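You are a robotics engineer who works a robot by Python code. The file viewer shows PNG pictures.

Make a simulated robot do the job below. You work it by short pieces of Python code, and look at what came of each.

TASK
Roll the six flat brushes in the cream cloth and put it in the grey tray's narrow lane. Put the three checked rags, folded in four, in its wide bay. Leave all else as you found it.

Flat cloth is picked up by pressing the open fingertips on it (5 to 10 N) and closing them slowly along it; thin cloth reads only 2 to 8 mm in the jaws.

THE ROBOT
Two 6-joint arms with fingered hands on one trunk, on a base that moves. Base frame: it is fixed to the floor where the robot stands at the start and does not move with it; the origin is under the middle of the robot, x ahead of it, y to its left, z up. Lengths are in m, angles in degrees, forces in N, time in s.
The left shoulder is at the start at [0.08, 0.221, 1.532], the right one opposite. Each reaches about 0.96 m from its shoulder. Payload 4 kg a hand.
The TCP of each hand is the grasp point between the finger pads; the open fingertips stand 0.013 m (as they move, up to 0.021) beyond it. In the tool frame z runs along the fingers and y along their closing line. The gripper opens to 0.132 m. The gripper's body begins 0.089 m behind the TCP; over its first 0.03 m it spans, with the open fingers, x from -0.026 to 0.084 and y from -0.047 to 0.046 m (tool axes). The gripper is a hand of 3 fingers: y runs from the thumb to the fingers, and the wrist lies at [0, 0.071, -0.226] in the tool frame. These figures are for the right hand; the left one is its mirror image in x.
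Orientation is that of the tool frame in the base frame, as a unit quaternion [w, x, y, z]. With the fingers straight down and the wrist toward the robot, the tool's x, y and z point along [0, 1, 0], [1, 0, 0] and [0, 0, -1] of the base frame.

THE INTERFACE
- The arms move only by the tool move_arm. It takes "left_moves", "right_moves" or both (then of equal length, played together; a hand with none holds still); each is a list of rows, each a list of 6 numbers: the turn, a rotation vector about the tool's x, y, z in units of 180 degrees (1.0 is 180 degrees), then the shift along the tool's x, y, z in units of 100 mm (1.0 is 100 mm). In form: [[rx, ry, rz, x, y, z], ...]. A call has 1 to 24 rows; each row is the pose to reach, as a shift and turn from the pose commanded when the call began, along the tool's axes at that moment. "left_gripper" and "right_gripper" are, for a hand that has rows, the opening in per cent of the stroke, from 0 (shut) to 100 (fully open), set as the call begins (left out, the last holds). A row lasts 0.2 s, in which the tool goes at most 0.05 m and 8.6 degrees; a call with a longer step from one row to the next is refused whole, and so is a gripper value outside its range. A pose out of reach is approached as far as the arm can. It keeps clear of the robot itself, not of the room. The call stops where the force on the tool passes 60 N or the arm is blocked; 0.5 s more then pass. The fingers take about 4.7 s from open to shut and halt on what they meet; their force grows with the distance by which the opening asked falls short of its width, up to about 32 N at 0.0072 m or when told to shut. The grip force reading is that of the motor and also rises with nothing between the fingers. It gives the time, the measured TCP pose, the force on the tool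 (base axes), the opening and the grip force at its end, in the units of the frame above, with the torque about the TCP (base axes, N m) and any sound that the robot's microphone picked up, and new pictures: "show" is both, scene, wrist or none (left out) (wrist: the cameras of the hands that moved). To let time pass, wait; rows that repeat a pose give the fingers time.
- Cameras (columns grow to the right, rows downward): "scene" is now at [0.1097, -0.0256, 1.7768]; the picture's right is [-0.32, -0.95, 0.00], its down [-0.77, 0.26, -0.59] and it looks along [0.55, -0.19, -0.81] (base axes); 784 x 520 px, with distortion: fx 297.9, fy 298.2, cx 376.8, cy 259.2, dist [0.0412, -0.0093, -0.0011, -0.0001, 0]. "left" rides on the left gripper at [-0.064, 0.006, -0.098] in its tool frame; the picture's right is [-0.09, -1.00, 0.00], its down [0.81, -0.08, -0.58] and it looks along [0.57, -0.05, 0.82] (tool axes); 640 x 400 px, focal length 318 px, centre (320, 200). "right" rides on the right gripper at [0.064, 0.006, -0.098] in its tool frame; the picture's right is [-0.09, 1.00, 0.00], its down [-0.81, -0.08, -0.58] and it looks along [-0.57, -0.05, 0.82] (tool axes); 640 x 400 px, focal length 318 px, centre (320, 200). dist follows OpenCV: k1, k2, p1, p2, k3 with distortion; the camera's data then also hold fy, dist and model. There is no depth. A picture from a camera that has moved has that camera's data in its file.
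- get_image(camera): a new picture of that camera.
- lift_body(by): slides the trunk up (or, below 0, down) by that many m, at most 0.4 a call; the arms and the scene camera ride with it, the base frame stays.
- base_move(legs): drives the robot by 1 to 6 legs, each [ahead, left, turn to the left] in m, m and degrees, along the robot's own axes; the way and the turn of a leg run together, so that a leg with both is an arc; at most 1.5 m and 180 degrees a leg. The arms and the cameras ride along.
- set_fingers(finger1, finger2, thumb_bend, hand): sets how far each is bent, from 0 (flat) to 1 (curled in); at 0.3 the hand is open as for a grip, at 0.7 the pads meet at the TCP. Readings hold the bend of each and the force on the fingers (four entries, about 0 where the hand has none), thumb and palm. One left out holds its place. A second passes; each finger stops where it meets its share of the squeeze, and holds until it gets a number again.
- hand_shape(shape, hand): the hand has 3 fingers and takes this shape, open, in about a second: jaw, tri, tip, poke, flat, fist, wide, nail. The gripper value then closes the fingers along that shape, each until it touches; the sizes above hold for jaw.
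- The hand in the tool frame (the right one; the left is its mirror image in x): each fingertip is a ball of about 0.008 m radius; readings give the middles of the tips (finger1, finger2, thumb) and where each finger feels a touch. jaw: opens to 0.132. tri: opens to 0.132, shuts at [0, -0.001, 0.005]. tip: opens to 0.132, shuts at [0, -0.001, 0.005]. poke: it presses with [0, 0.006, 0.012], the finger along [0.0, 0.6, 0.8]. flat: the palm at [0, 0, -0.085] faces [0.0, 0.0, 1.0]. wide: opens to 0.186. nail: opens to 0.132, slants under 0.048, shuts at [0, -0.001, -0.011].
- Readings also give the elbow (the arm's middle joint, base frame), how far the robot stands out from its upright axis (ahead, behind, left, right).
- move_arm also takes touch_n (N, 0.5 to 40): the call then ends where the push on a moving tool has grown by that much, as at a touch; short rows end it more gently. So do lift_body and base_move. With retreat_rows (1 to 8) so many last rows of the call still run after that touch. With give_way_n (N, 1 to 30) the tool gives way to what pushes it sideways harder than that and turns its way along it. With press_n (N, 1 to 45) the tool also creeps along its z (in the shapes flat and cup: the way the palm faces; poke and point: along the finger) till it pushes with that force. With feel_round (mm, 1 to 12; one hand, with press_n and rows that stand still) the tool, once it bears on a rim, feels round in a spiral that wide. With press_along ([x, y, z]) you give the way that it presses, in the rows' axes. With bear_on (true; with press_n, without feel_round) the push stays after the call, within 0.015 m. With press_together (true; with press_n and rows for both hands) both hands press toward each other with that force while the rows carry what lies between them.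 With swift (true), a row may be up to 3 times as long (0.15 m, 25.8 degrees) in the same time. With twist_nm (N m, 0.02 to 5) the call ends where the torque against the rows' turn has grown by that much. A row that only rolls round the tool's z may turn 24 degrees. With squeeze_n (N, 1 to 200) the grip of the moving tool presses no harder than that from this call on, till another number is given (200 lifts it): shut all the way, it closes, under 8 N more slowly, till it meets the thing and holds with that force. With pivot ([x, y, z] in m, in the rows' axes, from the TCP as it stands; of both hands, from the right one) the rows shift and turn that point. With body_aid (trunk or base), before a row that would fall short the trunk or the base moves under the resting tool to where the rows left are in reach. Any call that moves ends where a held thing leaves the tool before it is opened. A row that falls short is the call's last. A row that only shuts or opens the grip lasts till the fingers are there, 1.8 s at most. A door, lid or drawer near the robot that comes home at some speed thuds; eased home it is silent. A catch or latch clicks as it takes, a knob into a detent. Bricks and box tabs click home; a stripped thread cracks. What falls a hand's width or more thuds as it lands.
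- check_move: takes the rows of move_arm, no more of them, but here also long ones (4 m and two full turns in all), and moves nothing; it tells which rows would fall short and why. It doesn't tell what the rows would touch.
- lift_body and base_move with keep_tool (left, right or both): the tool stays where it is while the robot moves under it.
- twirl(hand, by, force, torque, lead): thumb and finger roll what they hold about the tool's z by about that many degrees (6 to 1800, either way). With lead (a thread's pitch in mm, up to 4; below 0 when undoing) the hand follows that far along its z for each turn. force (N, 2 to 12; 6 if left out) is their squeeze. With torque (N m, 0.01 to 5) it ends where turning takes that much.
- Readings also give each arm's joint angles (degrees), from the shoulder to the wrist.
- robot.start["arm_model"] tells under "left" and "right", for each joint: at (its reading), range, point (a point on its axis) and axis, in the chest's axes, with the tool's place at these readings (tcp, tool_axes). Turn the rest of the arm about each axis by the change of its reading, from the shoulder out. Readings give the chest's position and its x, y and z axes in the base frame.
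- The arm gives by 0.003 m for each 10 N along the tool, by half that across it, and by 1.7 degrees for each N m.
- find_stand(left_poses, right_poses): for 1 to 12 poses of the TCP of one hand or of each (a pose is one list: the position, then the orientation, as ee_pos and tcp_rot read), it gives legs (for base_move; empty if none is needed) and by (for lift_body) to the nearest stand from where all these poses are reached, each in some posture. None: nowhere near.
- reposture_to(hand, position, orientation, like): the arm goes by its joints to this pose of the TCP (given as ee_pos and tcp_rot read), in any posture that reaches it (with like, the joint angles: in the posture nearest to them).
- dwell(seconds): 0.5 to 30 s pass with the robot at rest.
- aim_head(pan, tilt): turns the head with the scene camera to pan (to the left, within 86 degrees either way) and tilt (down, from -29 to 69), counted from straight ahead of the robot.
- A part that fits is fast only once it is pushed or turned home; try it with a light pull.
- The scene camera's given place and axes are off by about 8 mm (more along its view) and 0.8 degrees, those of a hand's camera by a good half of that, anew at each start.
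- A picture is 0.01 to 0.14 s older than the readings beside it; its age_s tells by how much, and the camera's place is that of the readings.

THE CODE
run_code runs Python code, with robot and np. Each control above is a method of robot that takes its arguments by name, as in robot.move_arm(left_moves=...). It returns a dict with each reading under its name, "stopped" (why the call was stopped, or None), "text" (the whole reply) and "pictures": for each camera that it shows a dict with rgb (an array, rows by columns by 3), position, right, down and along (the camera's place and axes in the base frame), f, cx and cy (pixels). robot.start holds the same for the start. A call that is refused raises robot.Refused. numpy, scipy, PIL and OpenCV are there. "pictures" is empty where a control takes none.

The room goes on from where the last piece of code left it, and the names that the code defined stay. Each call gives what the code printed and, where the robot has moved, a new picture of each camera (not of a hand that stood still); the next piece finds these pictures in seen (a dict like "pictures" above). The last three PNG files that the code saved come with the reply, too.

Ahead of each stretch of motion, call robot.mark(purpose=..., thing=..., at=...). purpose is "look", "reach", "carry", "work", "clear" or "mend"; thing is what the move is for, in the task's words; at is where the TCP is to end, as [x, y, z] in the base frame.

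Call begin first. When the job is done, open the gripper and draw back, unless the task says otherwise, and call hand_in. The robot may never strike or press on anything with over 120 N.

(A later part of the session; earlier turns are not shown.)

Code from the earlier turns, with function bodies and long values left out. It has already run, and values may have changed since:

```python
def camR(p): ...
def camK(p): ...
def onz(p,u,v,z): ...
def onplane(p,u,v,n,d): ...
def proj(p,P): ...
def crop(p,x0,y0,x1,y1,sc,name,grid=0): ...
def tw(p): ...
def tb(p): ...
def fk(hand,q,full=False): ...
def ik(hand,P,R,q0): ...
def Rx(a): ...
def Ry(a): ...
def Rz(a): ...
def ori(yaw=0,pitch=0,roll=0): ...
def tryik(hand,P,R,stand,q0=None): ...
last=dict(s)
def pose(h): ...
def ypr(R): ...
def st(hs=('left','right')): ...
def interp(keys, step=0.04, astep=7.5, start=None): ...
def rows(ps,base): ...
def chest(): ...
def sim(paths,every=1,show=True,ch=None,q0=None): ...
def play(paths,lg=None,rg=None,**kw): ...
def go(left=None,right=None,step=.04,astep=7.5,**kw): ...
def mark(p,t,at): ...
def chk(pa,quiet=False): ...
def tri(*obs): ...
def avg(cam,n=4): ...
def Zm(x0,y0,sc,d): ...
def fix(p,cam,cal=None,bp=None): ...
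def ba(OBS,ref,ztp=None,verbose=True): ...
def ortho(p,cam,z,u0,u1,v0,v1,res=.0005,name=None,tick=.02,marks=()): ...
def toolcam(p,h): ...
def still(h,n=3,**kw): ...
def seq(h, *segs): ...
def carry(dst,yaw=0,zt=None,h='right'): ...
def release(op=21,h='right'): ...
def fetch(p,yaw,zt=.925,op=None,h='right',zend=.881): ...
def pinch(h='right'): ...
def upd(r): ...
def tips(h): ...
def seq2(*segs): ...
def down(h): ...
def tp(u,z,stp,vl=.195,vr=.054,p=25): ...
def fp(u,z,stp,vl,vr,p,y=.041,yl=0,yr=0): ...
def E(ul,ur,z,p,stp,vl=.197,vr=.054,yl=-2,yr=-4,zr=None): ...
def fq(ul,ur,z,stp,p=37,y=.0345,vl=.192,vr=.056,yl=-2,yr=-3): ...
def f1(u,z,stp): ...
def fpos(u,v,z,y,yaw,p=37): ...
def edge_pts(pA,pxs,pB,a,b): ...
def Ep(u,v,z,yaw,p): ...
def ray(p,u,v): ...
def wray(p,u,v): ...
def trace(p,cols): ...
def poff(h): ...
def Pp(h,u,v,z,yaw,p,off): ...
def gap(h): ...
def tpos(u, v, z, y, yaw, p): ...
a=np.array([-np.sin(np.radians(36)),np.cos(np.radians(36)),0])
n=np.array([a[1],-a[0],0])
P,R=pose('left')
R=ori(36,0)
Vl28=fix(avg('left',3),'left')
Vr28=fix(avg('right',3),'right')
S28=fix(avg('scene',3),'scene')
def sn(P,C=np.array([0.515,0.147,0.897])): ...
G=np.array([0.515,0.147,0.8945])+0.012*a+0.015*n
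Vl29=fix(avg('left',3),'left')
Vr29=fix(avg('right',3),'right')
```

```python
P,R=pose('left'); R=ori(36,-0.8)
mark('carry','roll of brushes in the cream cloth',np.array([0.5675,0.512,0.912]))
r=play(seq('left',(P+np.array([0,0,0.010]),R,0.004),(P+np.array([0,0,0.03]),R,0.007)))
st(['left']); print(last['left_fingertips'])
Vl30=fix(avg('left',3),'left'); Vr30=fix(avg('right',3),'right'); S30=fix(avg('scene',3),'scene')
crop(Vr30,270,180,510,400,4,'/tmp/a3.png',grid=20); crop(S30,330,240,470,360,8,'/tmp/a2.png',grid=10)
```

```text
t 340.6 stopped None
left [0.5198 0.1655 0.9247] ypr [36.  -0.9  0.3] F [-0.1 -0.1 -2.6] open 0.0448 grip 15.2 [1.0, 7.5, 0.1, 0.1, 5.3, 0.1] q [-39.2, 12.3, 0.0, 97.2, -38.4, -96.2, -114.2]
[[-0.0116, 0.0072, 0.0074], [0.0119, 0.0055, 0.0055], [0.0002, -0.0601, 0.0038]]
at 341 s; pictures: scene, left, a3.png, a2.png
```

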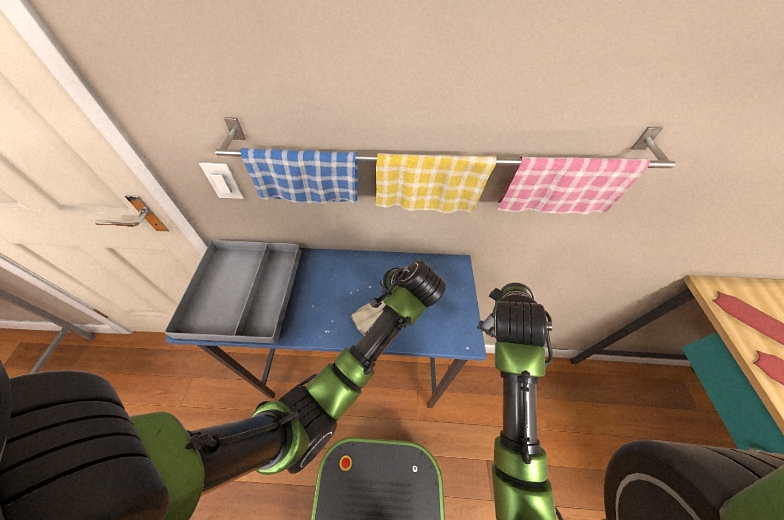

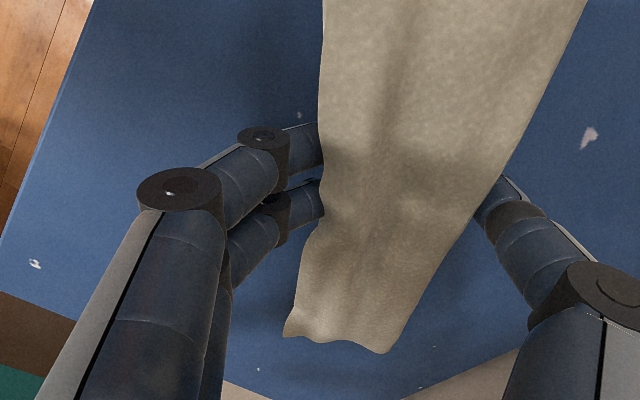

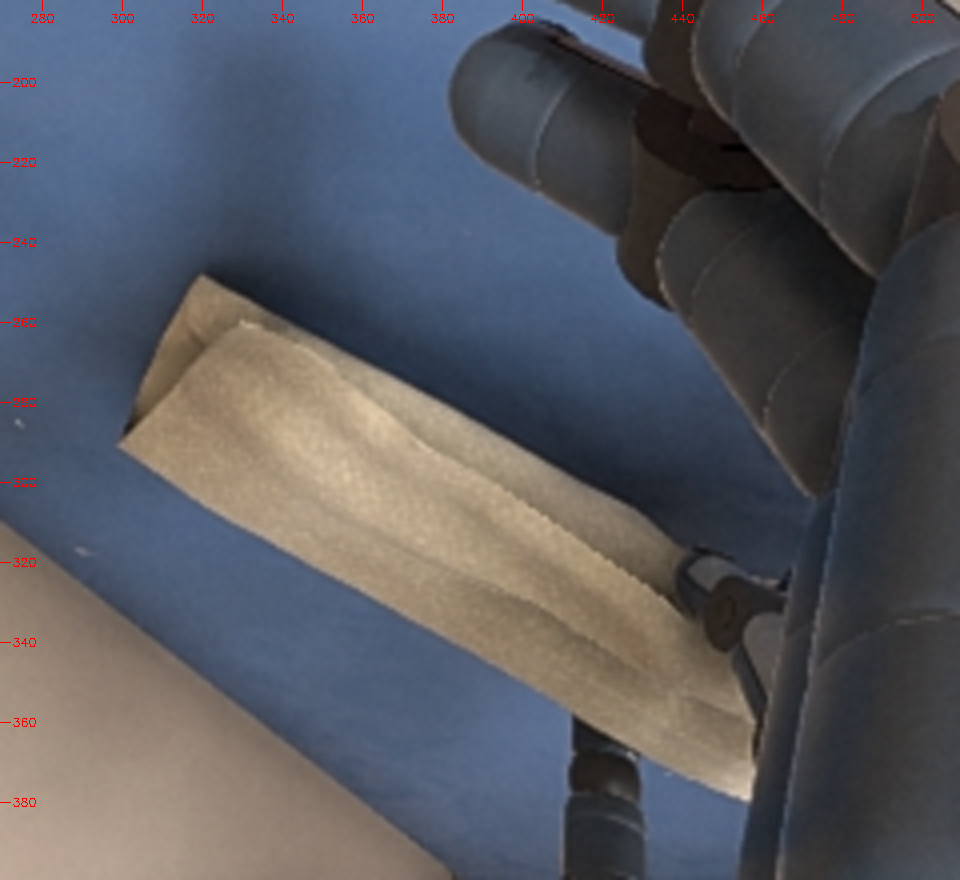

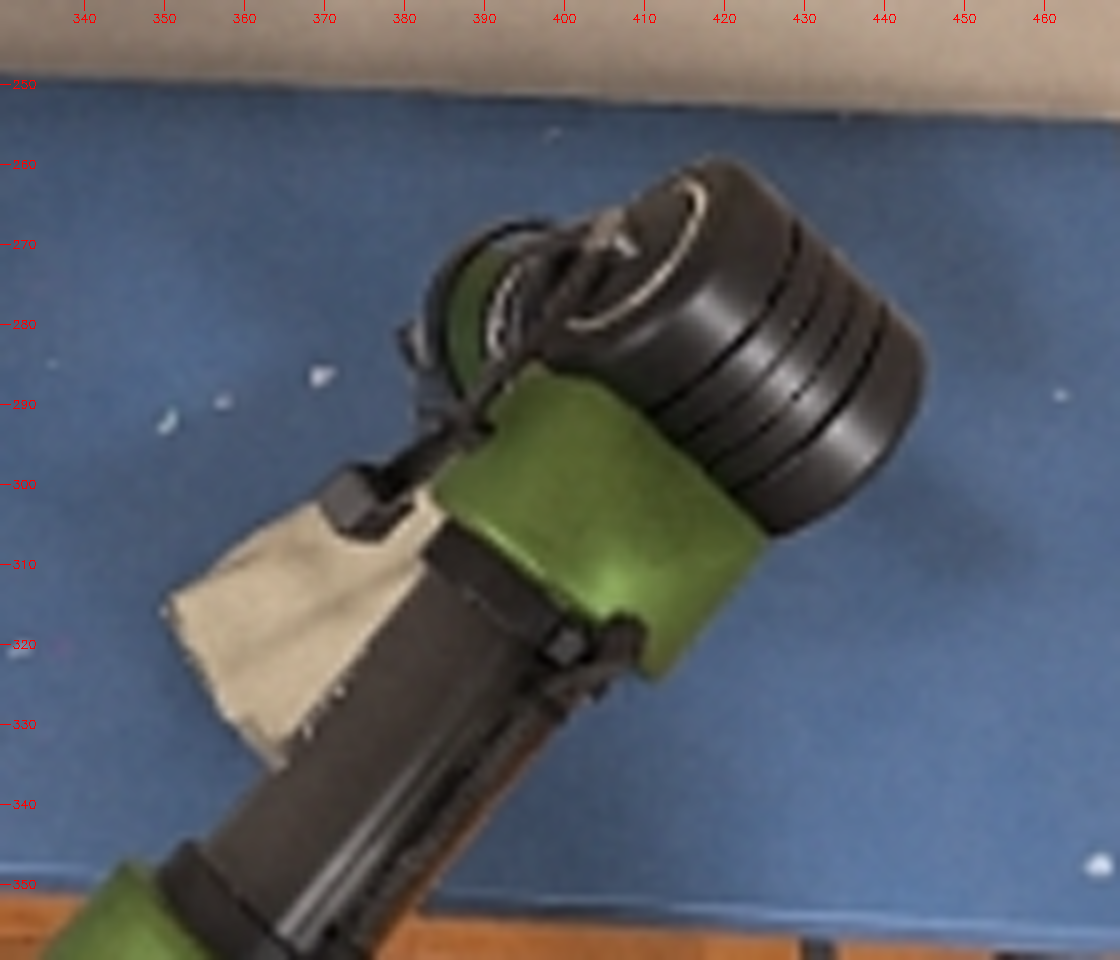

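```python
print('before',tri((Vl29,392,388),(Vr29,298,283)),tri((Vl29,276,370),(Vr29,332,252.5)))
print('now',tri((Vl30,387,352),(Vr30,299,291)),tri((Vl30,283,335),(Vr30,331,260)))
for z in (0.895,0.92,0.94,0.96): print(z,sn(tw(onz(S30,350.3,315.5,z))),sn(tw(onz(S30,363.5,335,z))))
print(last['left_wrist_torque'],last['left_contact_force'])
r=upd(robot.dwell(seconds=0.5)) if False else None
crop(Vl30,240,200,520,400,4,'/tmp/a1.png',grid=20)
```

```text
before (array([0.6539, 0.0771, 0.8963]), [3.1, 1.6]) (array([0.5859, 0.0444, 0.8975]), [2.4, 1.5])
now (array([0.6513, 0.0794, 0.9044]), [1.7, 1.0]) (array([0.5865, 0.0459, 0.9044]), [1.8, 1.3])
0.895 [0.1221 0.0772] [0.12   0.0071]
0.92 [0.1262 0.0659] [ 0.1242 -0.002 ]
0.94 [0.1295 0.0569] [ 0.1275 -0.0093]
0.96 [0.1328 0.0478] [ 0.1309 -0.0165]
[0.01, -0.01, 0.0] [-0.1, -0.1, -2.6]
at 341 s; pictures: a1.png
```

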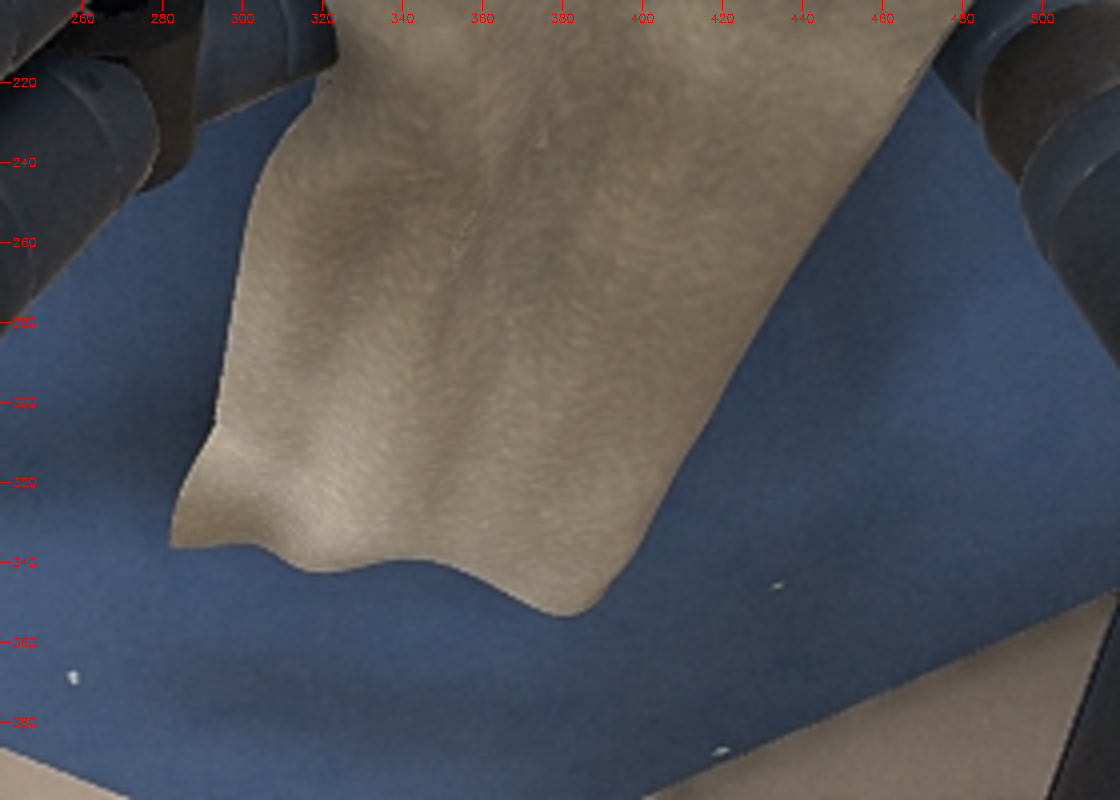

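```python
P,R=pose('left')
r=play(seq('left',(P+np.array([0,0,0.028]),R,0.007)))
st(['left']); print(last['left_fingertips'],last['left_wrist_torque'])
Vl31=fix(avg('left',3),'left'); Vr31=fix(avg('right',3),'right'); S31=fix(avg('scene',3),'scene')
crop(Vr31,270,180,510,400,4,'/tmp/a3.png',grid=20); crop(S31,330,240,470,360,8,'/tmp/a2.png',grid=10); crop(Vl31,240,200,520,400,4,'/tmp/a1.png',grid=20)
```

```text
t 342.0 stopped None
left [0.5196 0.1656 0.953 ] ypr [36.  -0.9  0.3] F [-0.1 -0.5 -1.7] open 0.0448 grip 15.0 [1.2, 7.4, 0.0, 0.0, 5.5, 0.0] q [-39.2, 13.4, 0.0, 100.6, -38.8, -99.7, -117.0]
[[-0.0116, 0.0072, 0.0074], [0.0119, 0.0055, 0.0055], [0.0002, -0.0601, 0.0038]] [0.06, -0.03, 0.01]
at 342 s; pictures: scene, left, a3.png, a2.png, a1.png
```

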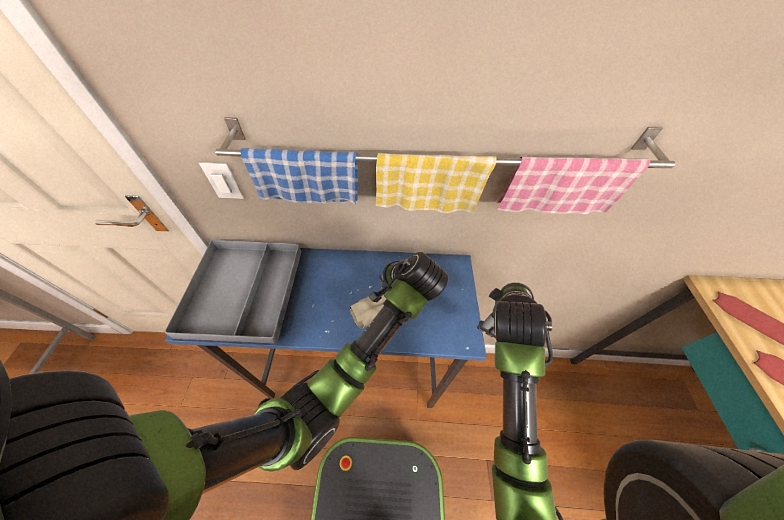

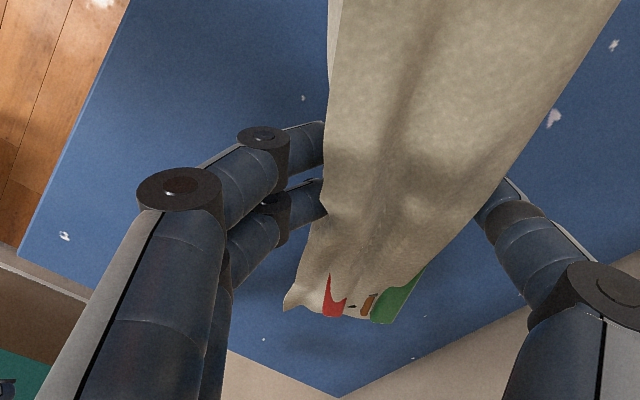

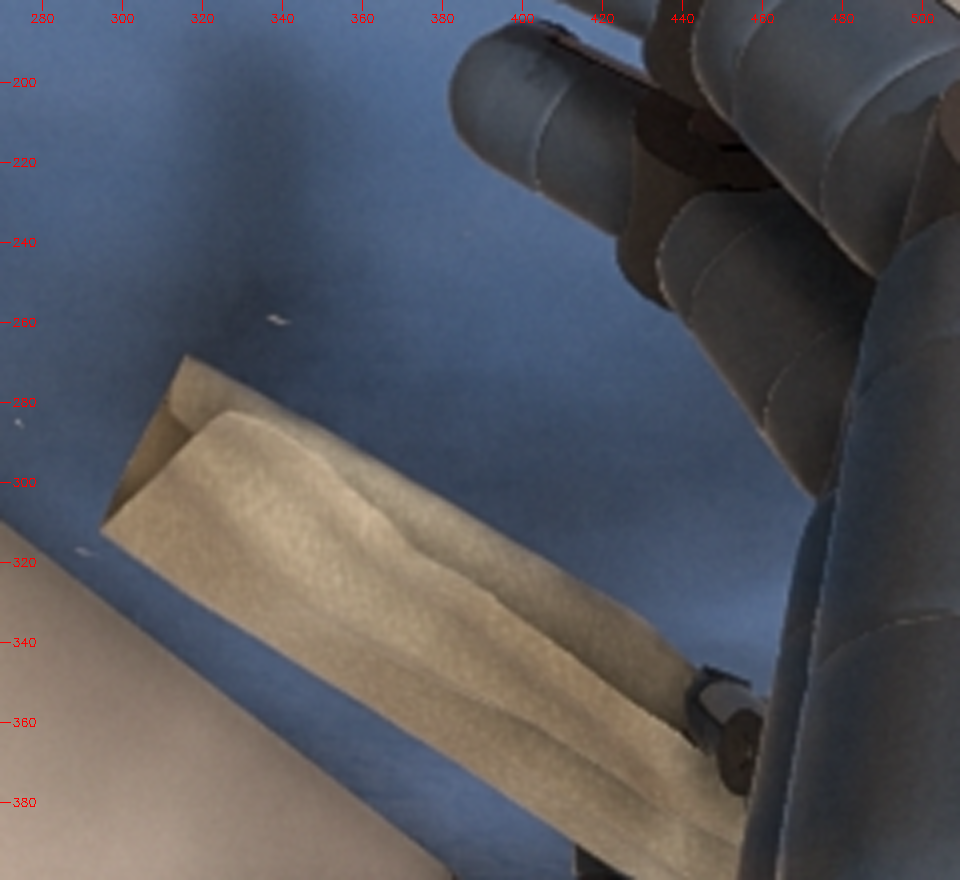

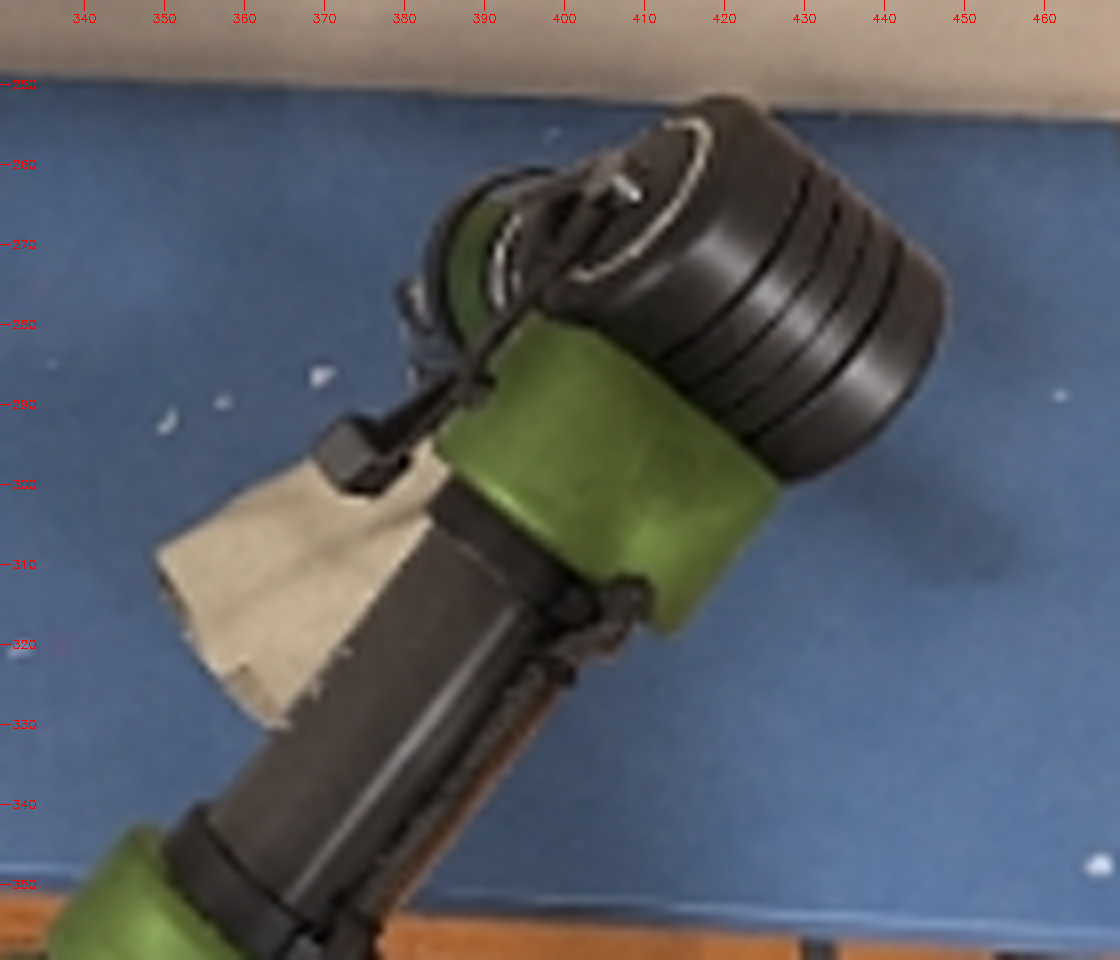

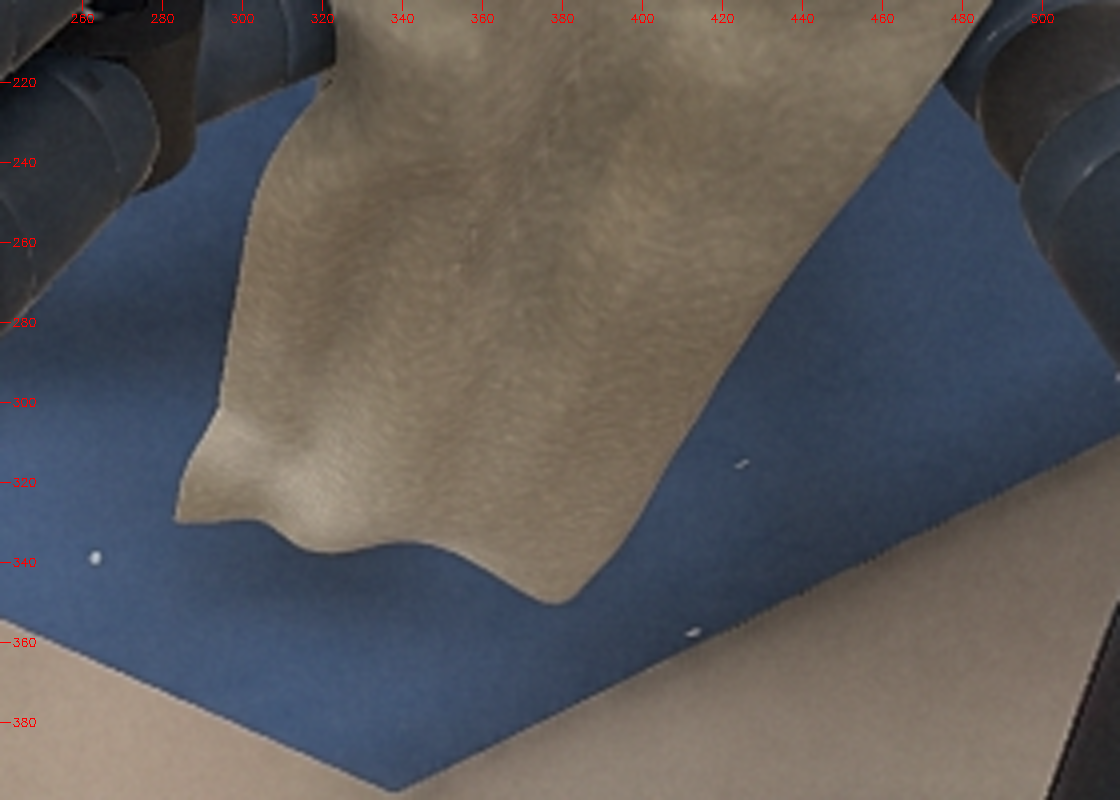

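```python
Vl32=fix(avg('left',3),'left'); Vr32=fix(avg('right',3),'right'); S32=fix(avg('scene',3),'scene')
crop(Vr32,260,180,500,400,4,'/tmp/a3.png',grid=20); crop(S32,330,240,470,360,8,'/tmp/a2.png',grid=10); crop(Vl32,240,160,520,400,4,'/tmp/a1.png',grid=20)
r=robot.get_image(camera='left'); print(r.keys() if hasattr(r,'keys') else r); print(r.get('text','')[:1500])
```

```text
dict_keys(['stopped', 'text', 'taken', 'pictures'])
taken
at 347 s; pictures: a3.png, a2.png, a1.png
```

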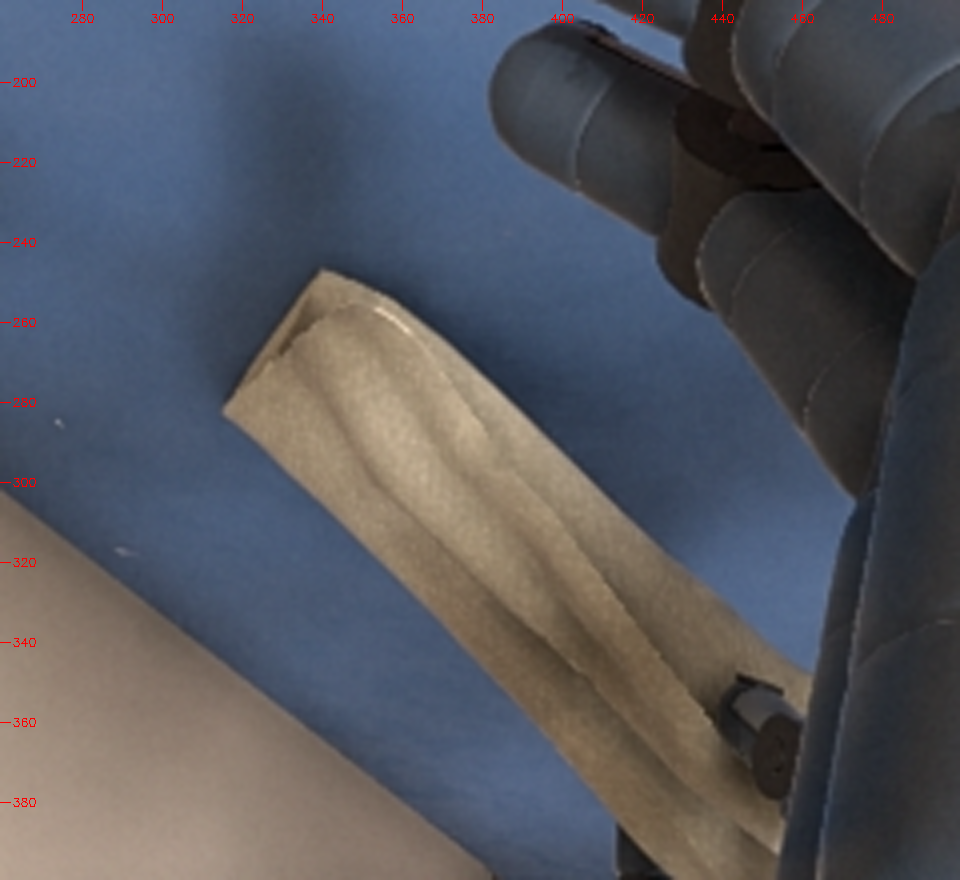

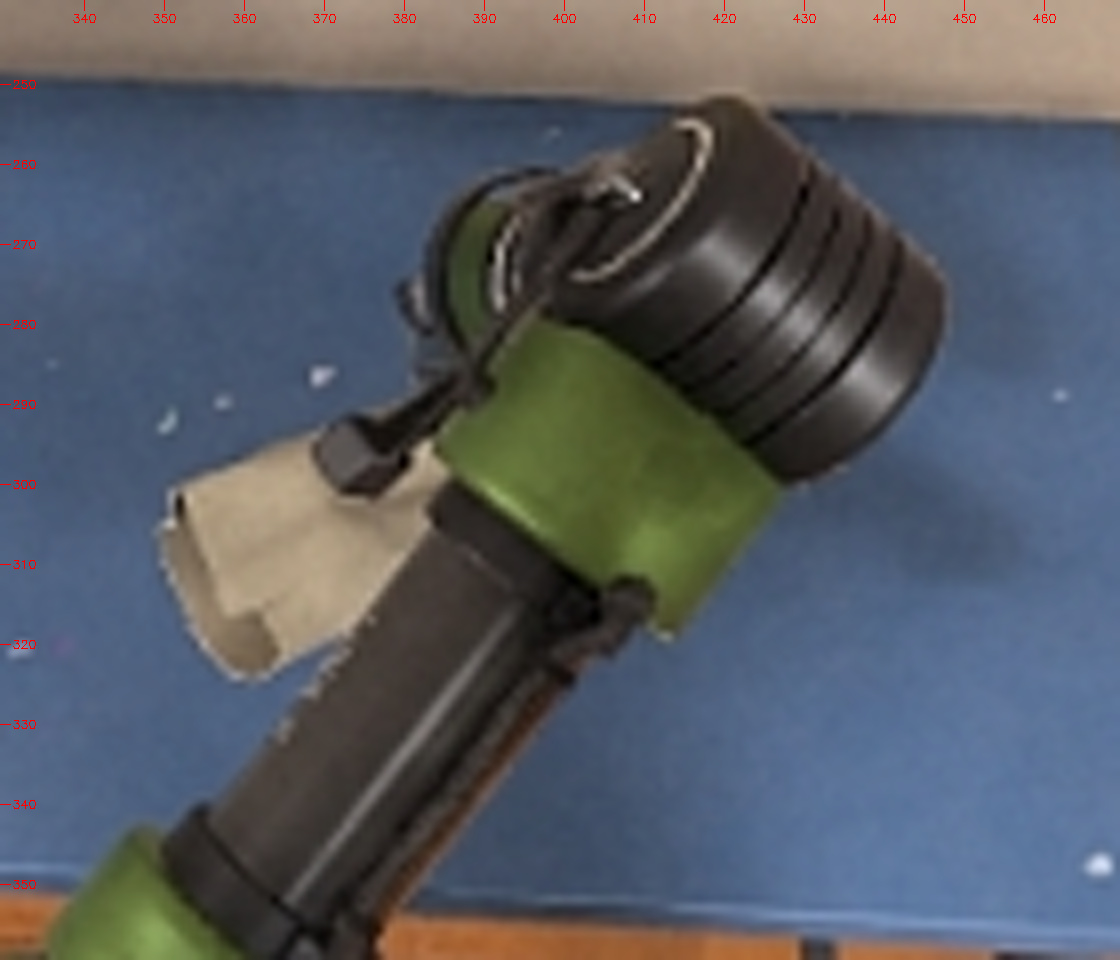

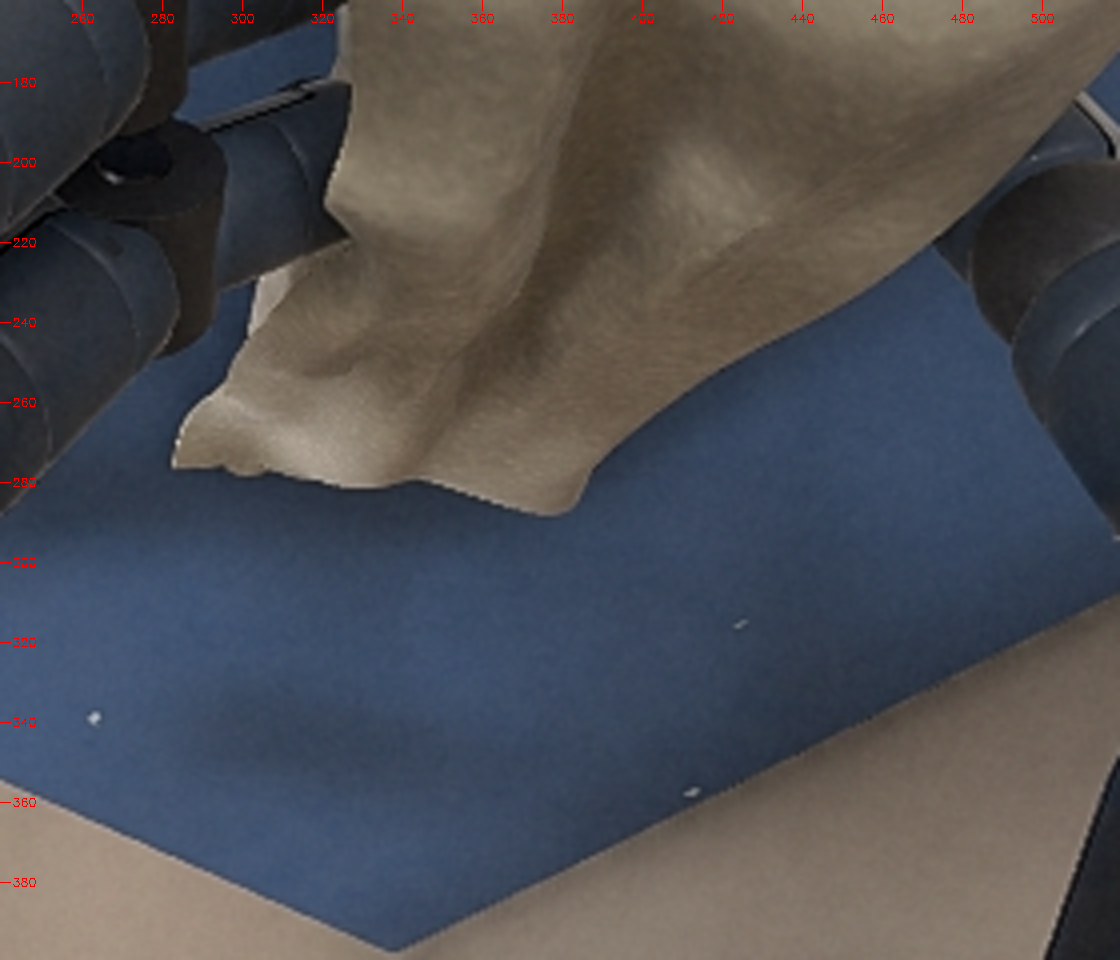

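```python
P,R=pose('left'); R=ori(36,-0.8)
G0=np.array([0.5197,0.1657,0.8960])
mark('mend','roll of brushes in the cream cloth',G0-0.024*a+0.024*n)
r=play(seq('left',(G0+np.array([0,0,0.012]),R,0.009),(G0,R,0.005)))
st(['left'])
r=play(seq('left',(G0+np.array([0,0,0.0005]),R,0.01)),lg=62)
st(['left']); print(tips('left'),last['left_fingertips'])
Vl33=fix(avg('left',3),'left'); Vr33=fix(avg('right',3),'right'); S33=fix(avg('scene',3),'scene')
crop(Vr33,260,180,500,400,4,'/tmp/a3.png',grid=20); crop(S33,330,240,470,360,8,'/tmp/a2.png',grid=10)
```

```text
t 349.1 stopped None
left [0.5209 0.1655 0.9005] ypr [36.  -0.3 -0.2] F [-0.6 -0.2 11.6] open 0.0269 grip 5.8 [2.0, 0.1, 0.0, 0.1, 0.5, 0.0] q [-39.0, 11.4, 0.0, 94.0, -38.0, -92.5, -111.5]
t 350.0 stopped None
left [0.5202 0.166  0.8942] ypr [36.  -1.  -0.3] F [-0.4 -1.4  4.6] open 0.079 grip 0.1 [0.0, 0.1, 0.0, 0.1, 5.2, 0.1] q [-38.8, 11.4, 0.0, 93.2, -37.5, -92.3, -111.3]
[[0.4752 0.1485 0.8901]
 [0.4889 0.1286 0.8899]
 [0.5602 0.1944 0.8894]] [[-0.0123, 0.0466, 0.005], [0.0119, 0.0472, 0.0051], [0.0005, -0.0491, 0.0039]]
at 350 s; pictures: scene, left, a3.png, a2.png
```

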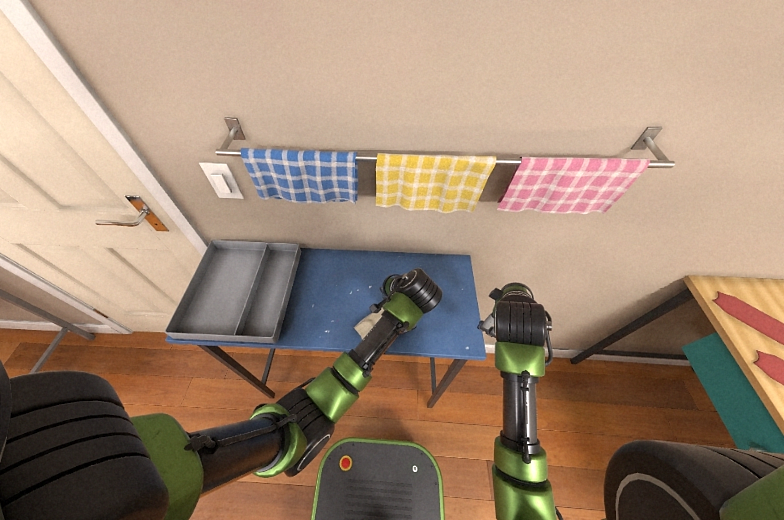

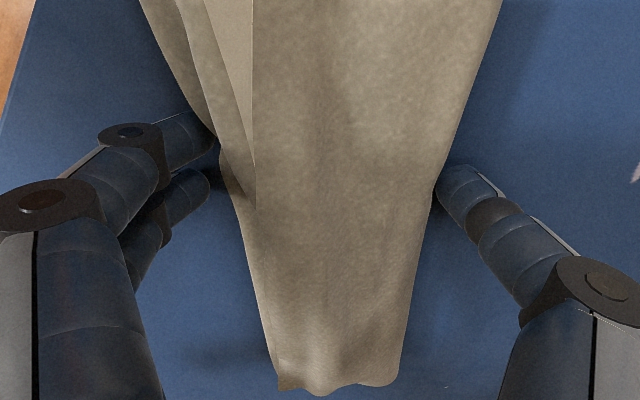

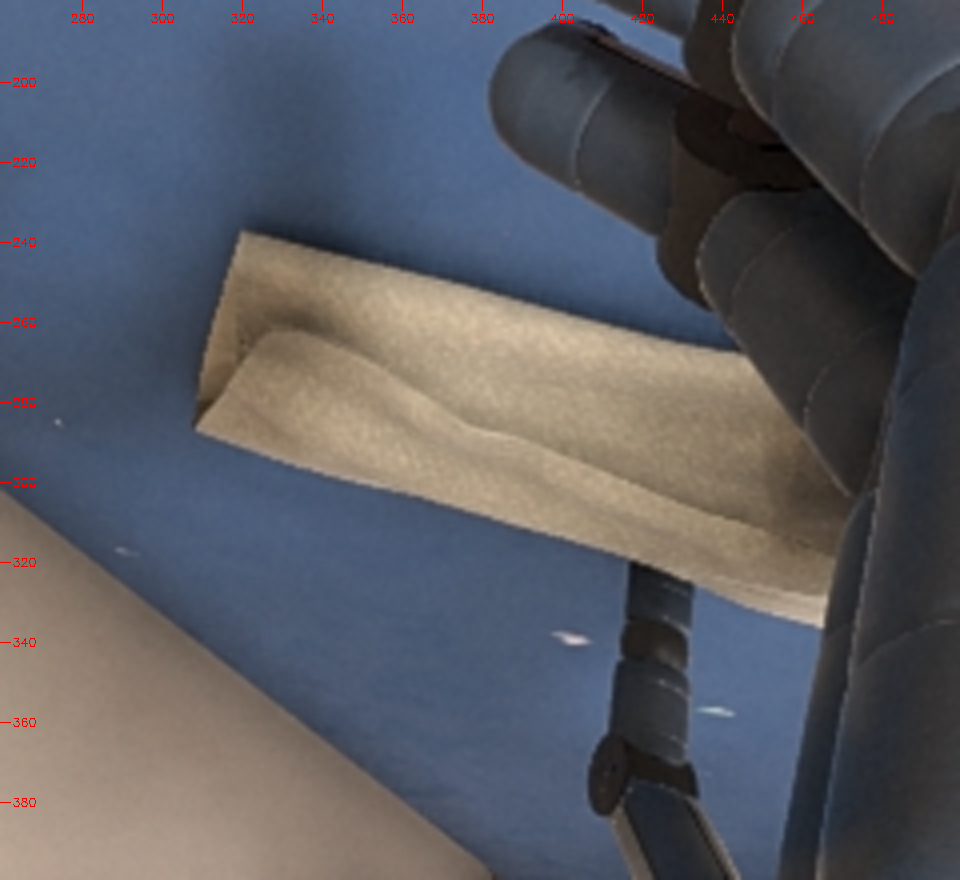

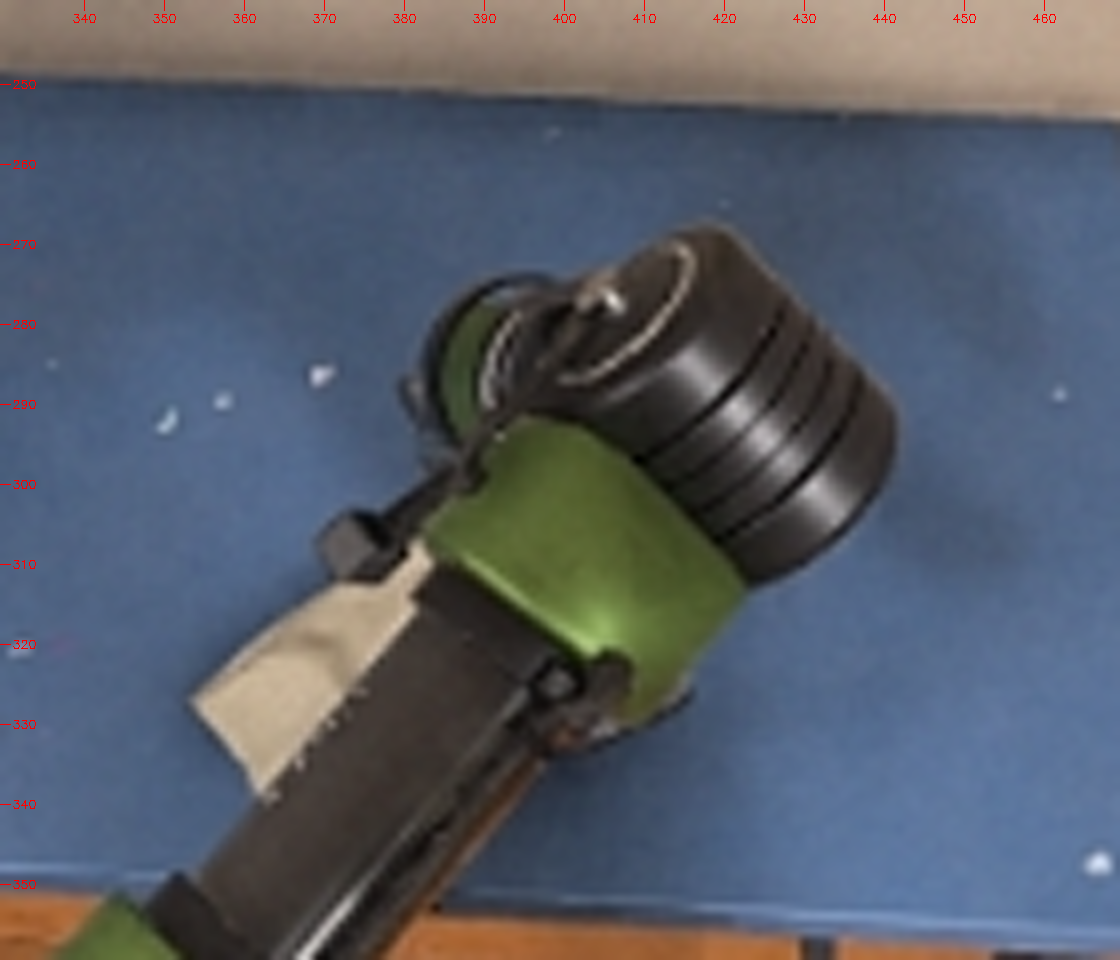

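```python
P,R=pose('left')
mark('look','roll of brushes in the cream cloth',np.array([0.52,0.15,0.99]))
r=play(seq('left',(P+np.array([0,0,0.012])-0.004*n,R,0.006),(P+np.array([0,0,0.04])-0.004*n,R,0.014),(np.array([0.500,0.19,1.0]),ori(36,0),0.025)),lg=72)
st(['left'])
Vl34=fix(avg('left',4),'left'); Vr34=fix(avg('right',4),'right'); S34=fix(avg('scene',4),'scene')
crop(Vr34,280,200,500,400,4,'/tmp/a3.png',grid=20); crop(S34,330,250,470,370,8,'/tmp/a2.png',grid=10); crop(Vl34,180,0,480,340,3.5,'/tmp/a1.png',grid=20)
```

```text
t 352.7 stopped None
left [0.4985 0.1901 0.998 ] ypr [36.2 -0.2  0.1] F [-0.1 -0.7 -0.8] open 0.0941 grip 0.1 [0.0, 0.0, 0.0, 0.0, 0.1, 0.0] q [-38.5, 11.2, 0.0, 111.5, -40.0, -105.9, -122.7]
at 353 s; pictures: scene, left, a3.png, a2.png, a1.png
```

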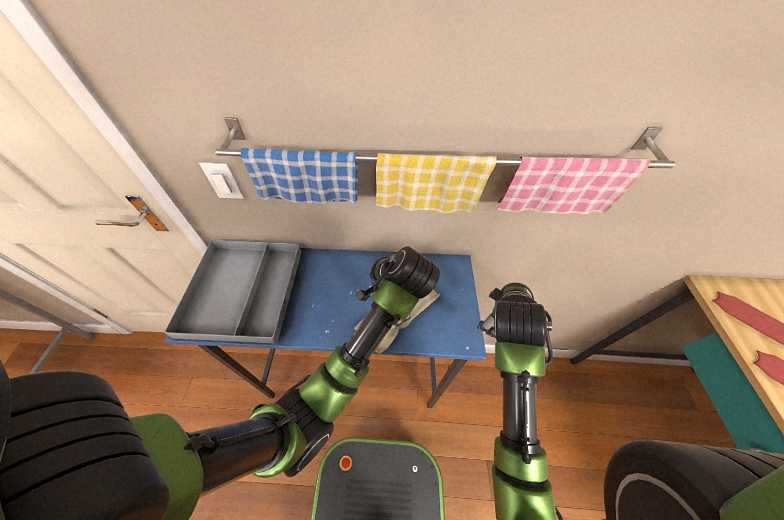

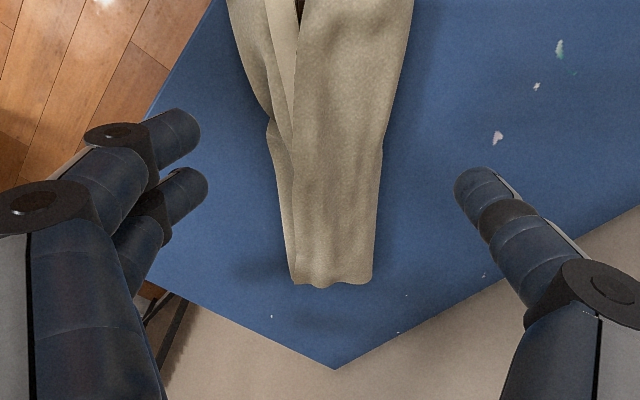

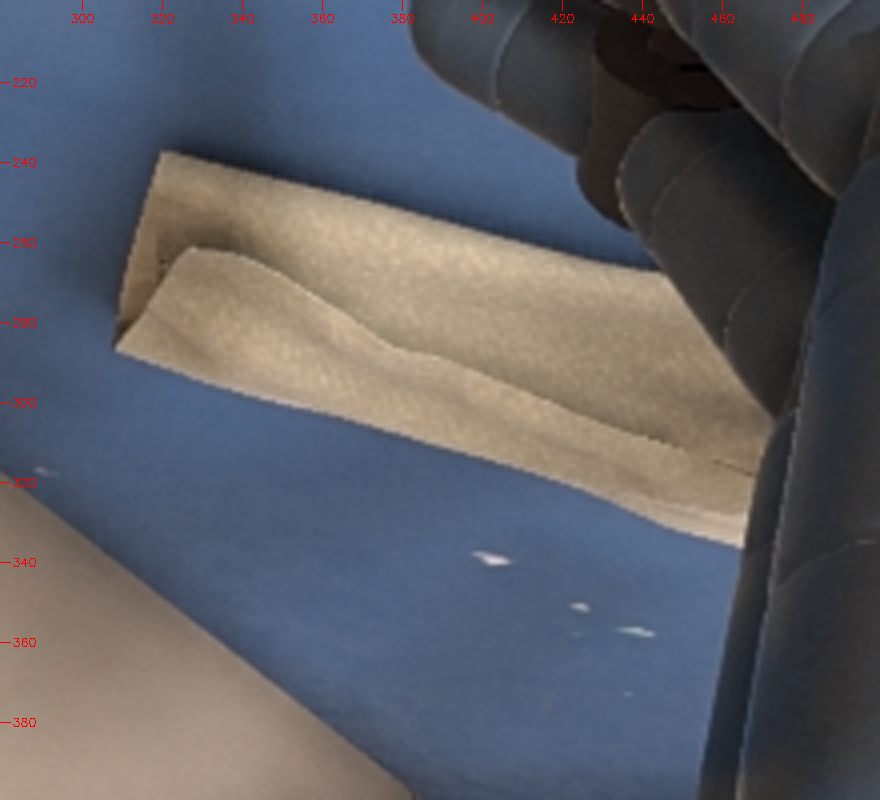

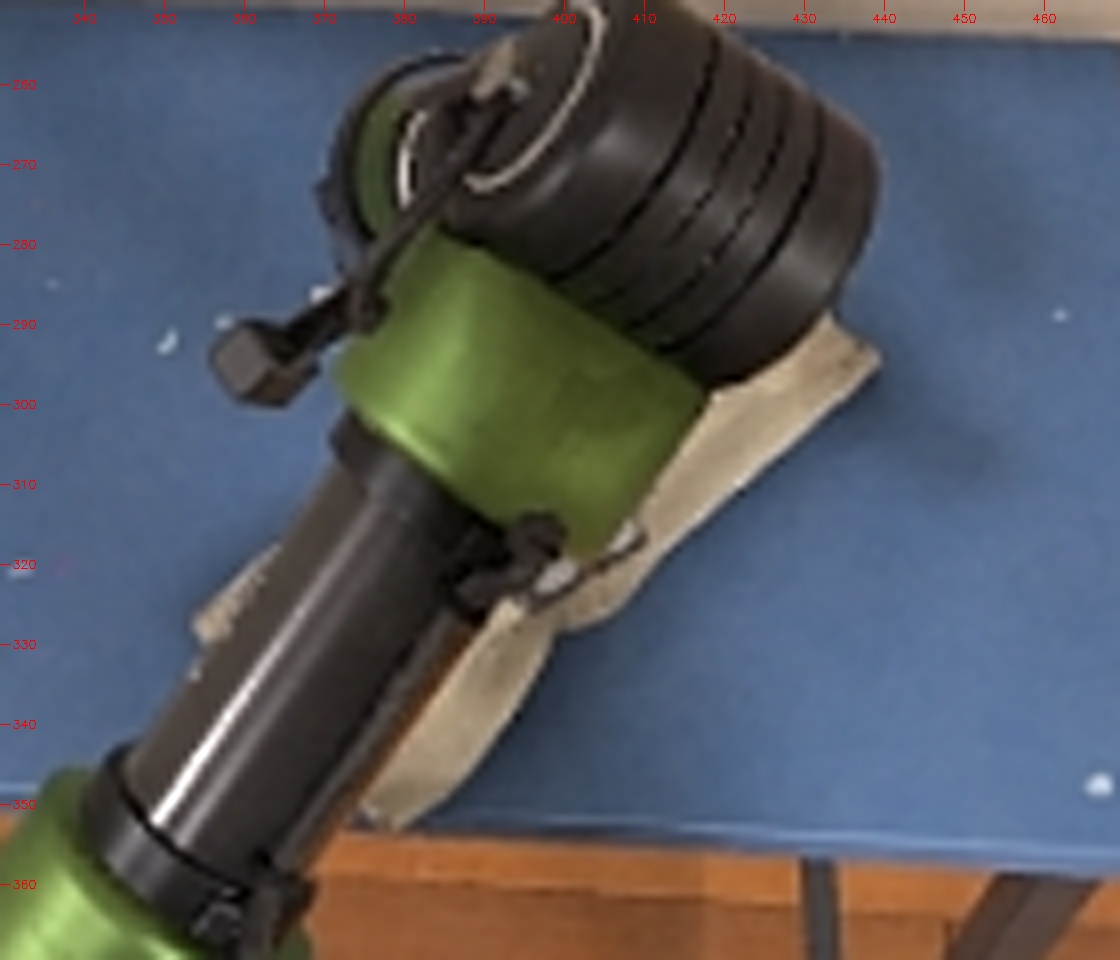

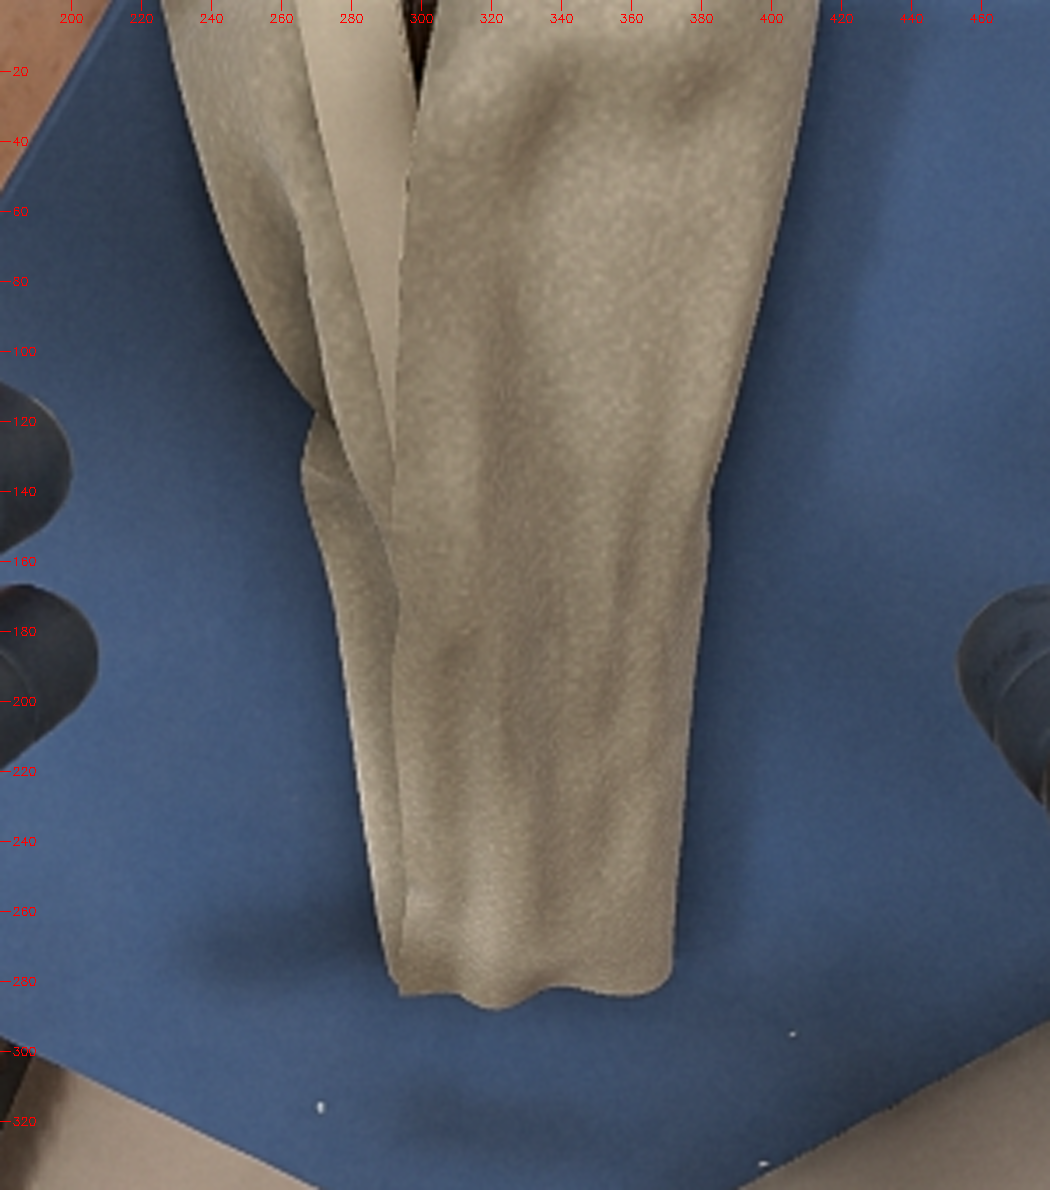

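```python
for px in [(228,2),(245,70),(268,116),(266,135),(278,200),(292,280)]: print('near',sn(tw(onz(Vl34,*px,0.89))))
for px in [(413,2),(398,80),(382,140),(378,210),(372,278)]: print('far',sn(tw(onz(Vl34,*px,0.893))))
for px in [(304,2),(295,60),(292,130),(292,200),(294,280)]: print('outer edge',sn(tw(onz(Vl34,*px,0.908))))
C0=np.array([0.515,0.147,0.0])
Pv=C0+0.10*a-0.02*n+np.array([0,0,0.985]); print(Pv)
mark('mend','cream cloth near flap',Pv)
pa=seq('left',(Pv,ori(36,8),0.025))
if chk(pa): r=play(pa,lg=50)
Vl35=fix(avg('left',4),'left'); Vr35=fix(avg('right',4),'right'); S35=fix(avg('scene',4),'scene')
crop(Vr35,280,200,500,400,4,'/tmp/a3.png',grid=20); crop(S35,330,250,470,370,8,'/tmp/a2.png',grid=10); crop(Vl35,180,0,520,380,3,'/tmp/a1.png',grid=20)
```

```text
near [ 0.0862 -0.0504]
near [ 0.0505 -0.0419]
near [ 0.0222 -0.0272]
near [ 0.0082 -0.0285]
near [-0.0471 -0.0184]
near [-0.1414 -0.002 ]
far [0.0972 0.0521]
far [0.0556 0.054 ]
far [0.0148 0.0528]
far [-0.0455  0.0627]
far [-0.1257  0.0738]
outer edge [ 0.0918 -0.0068]
outer edge [ 0.0635 -0.0098]
outer edge [ 0.0216 -0.0092]
outer edge [-0.033  -0.0063]
outer edge [-0.1202  0.0002]
[0.44   0.2161 0.985 ]
every row is in reach
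left fingertips at the last pose, as now bent (base frame): [[0.432, 0.05, 0.973], [0.439, 0.027, 0.975], [0.542, 0.07, 0.988]]
at 355 s; pictures: scene, left, a3.png, a2.png, a1.png
```

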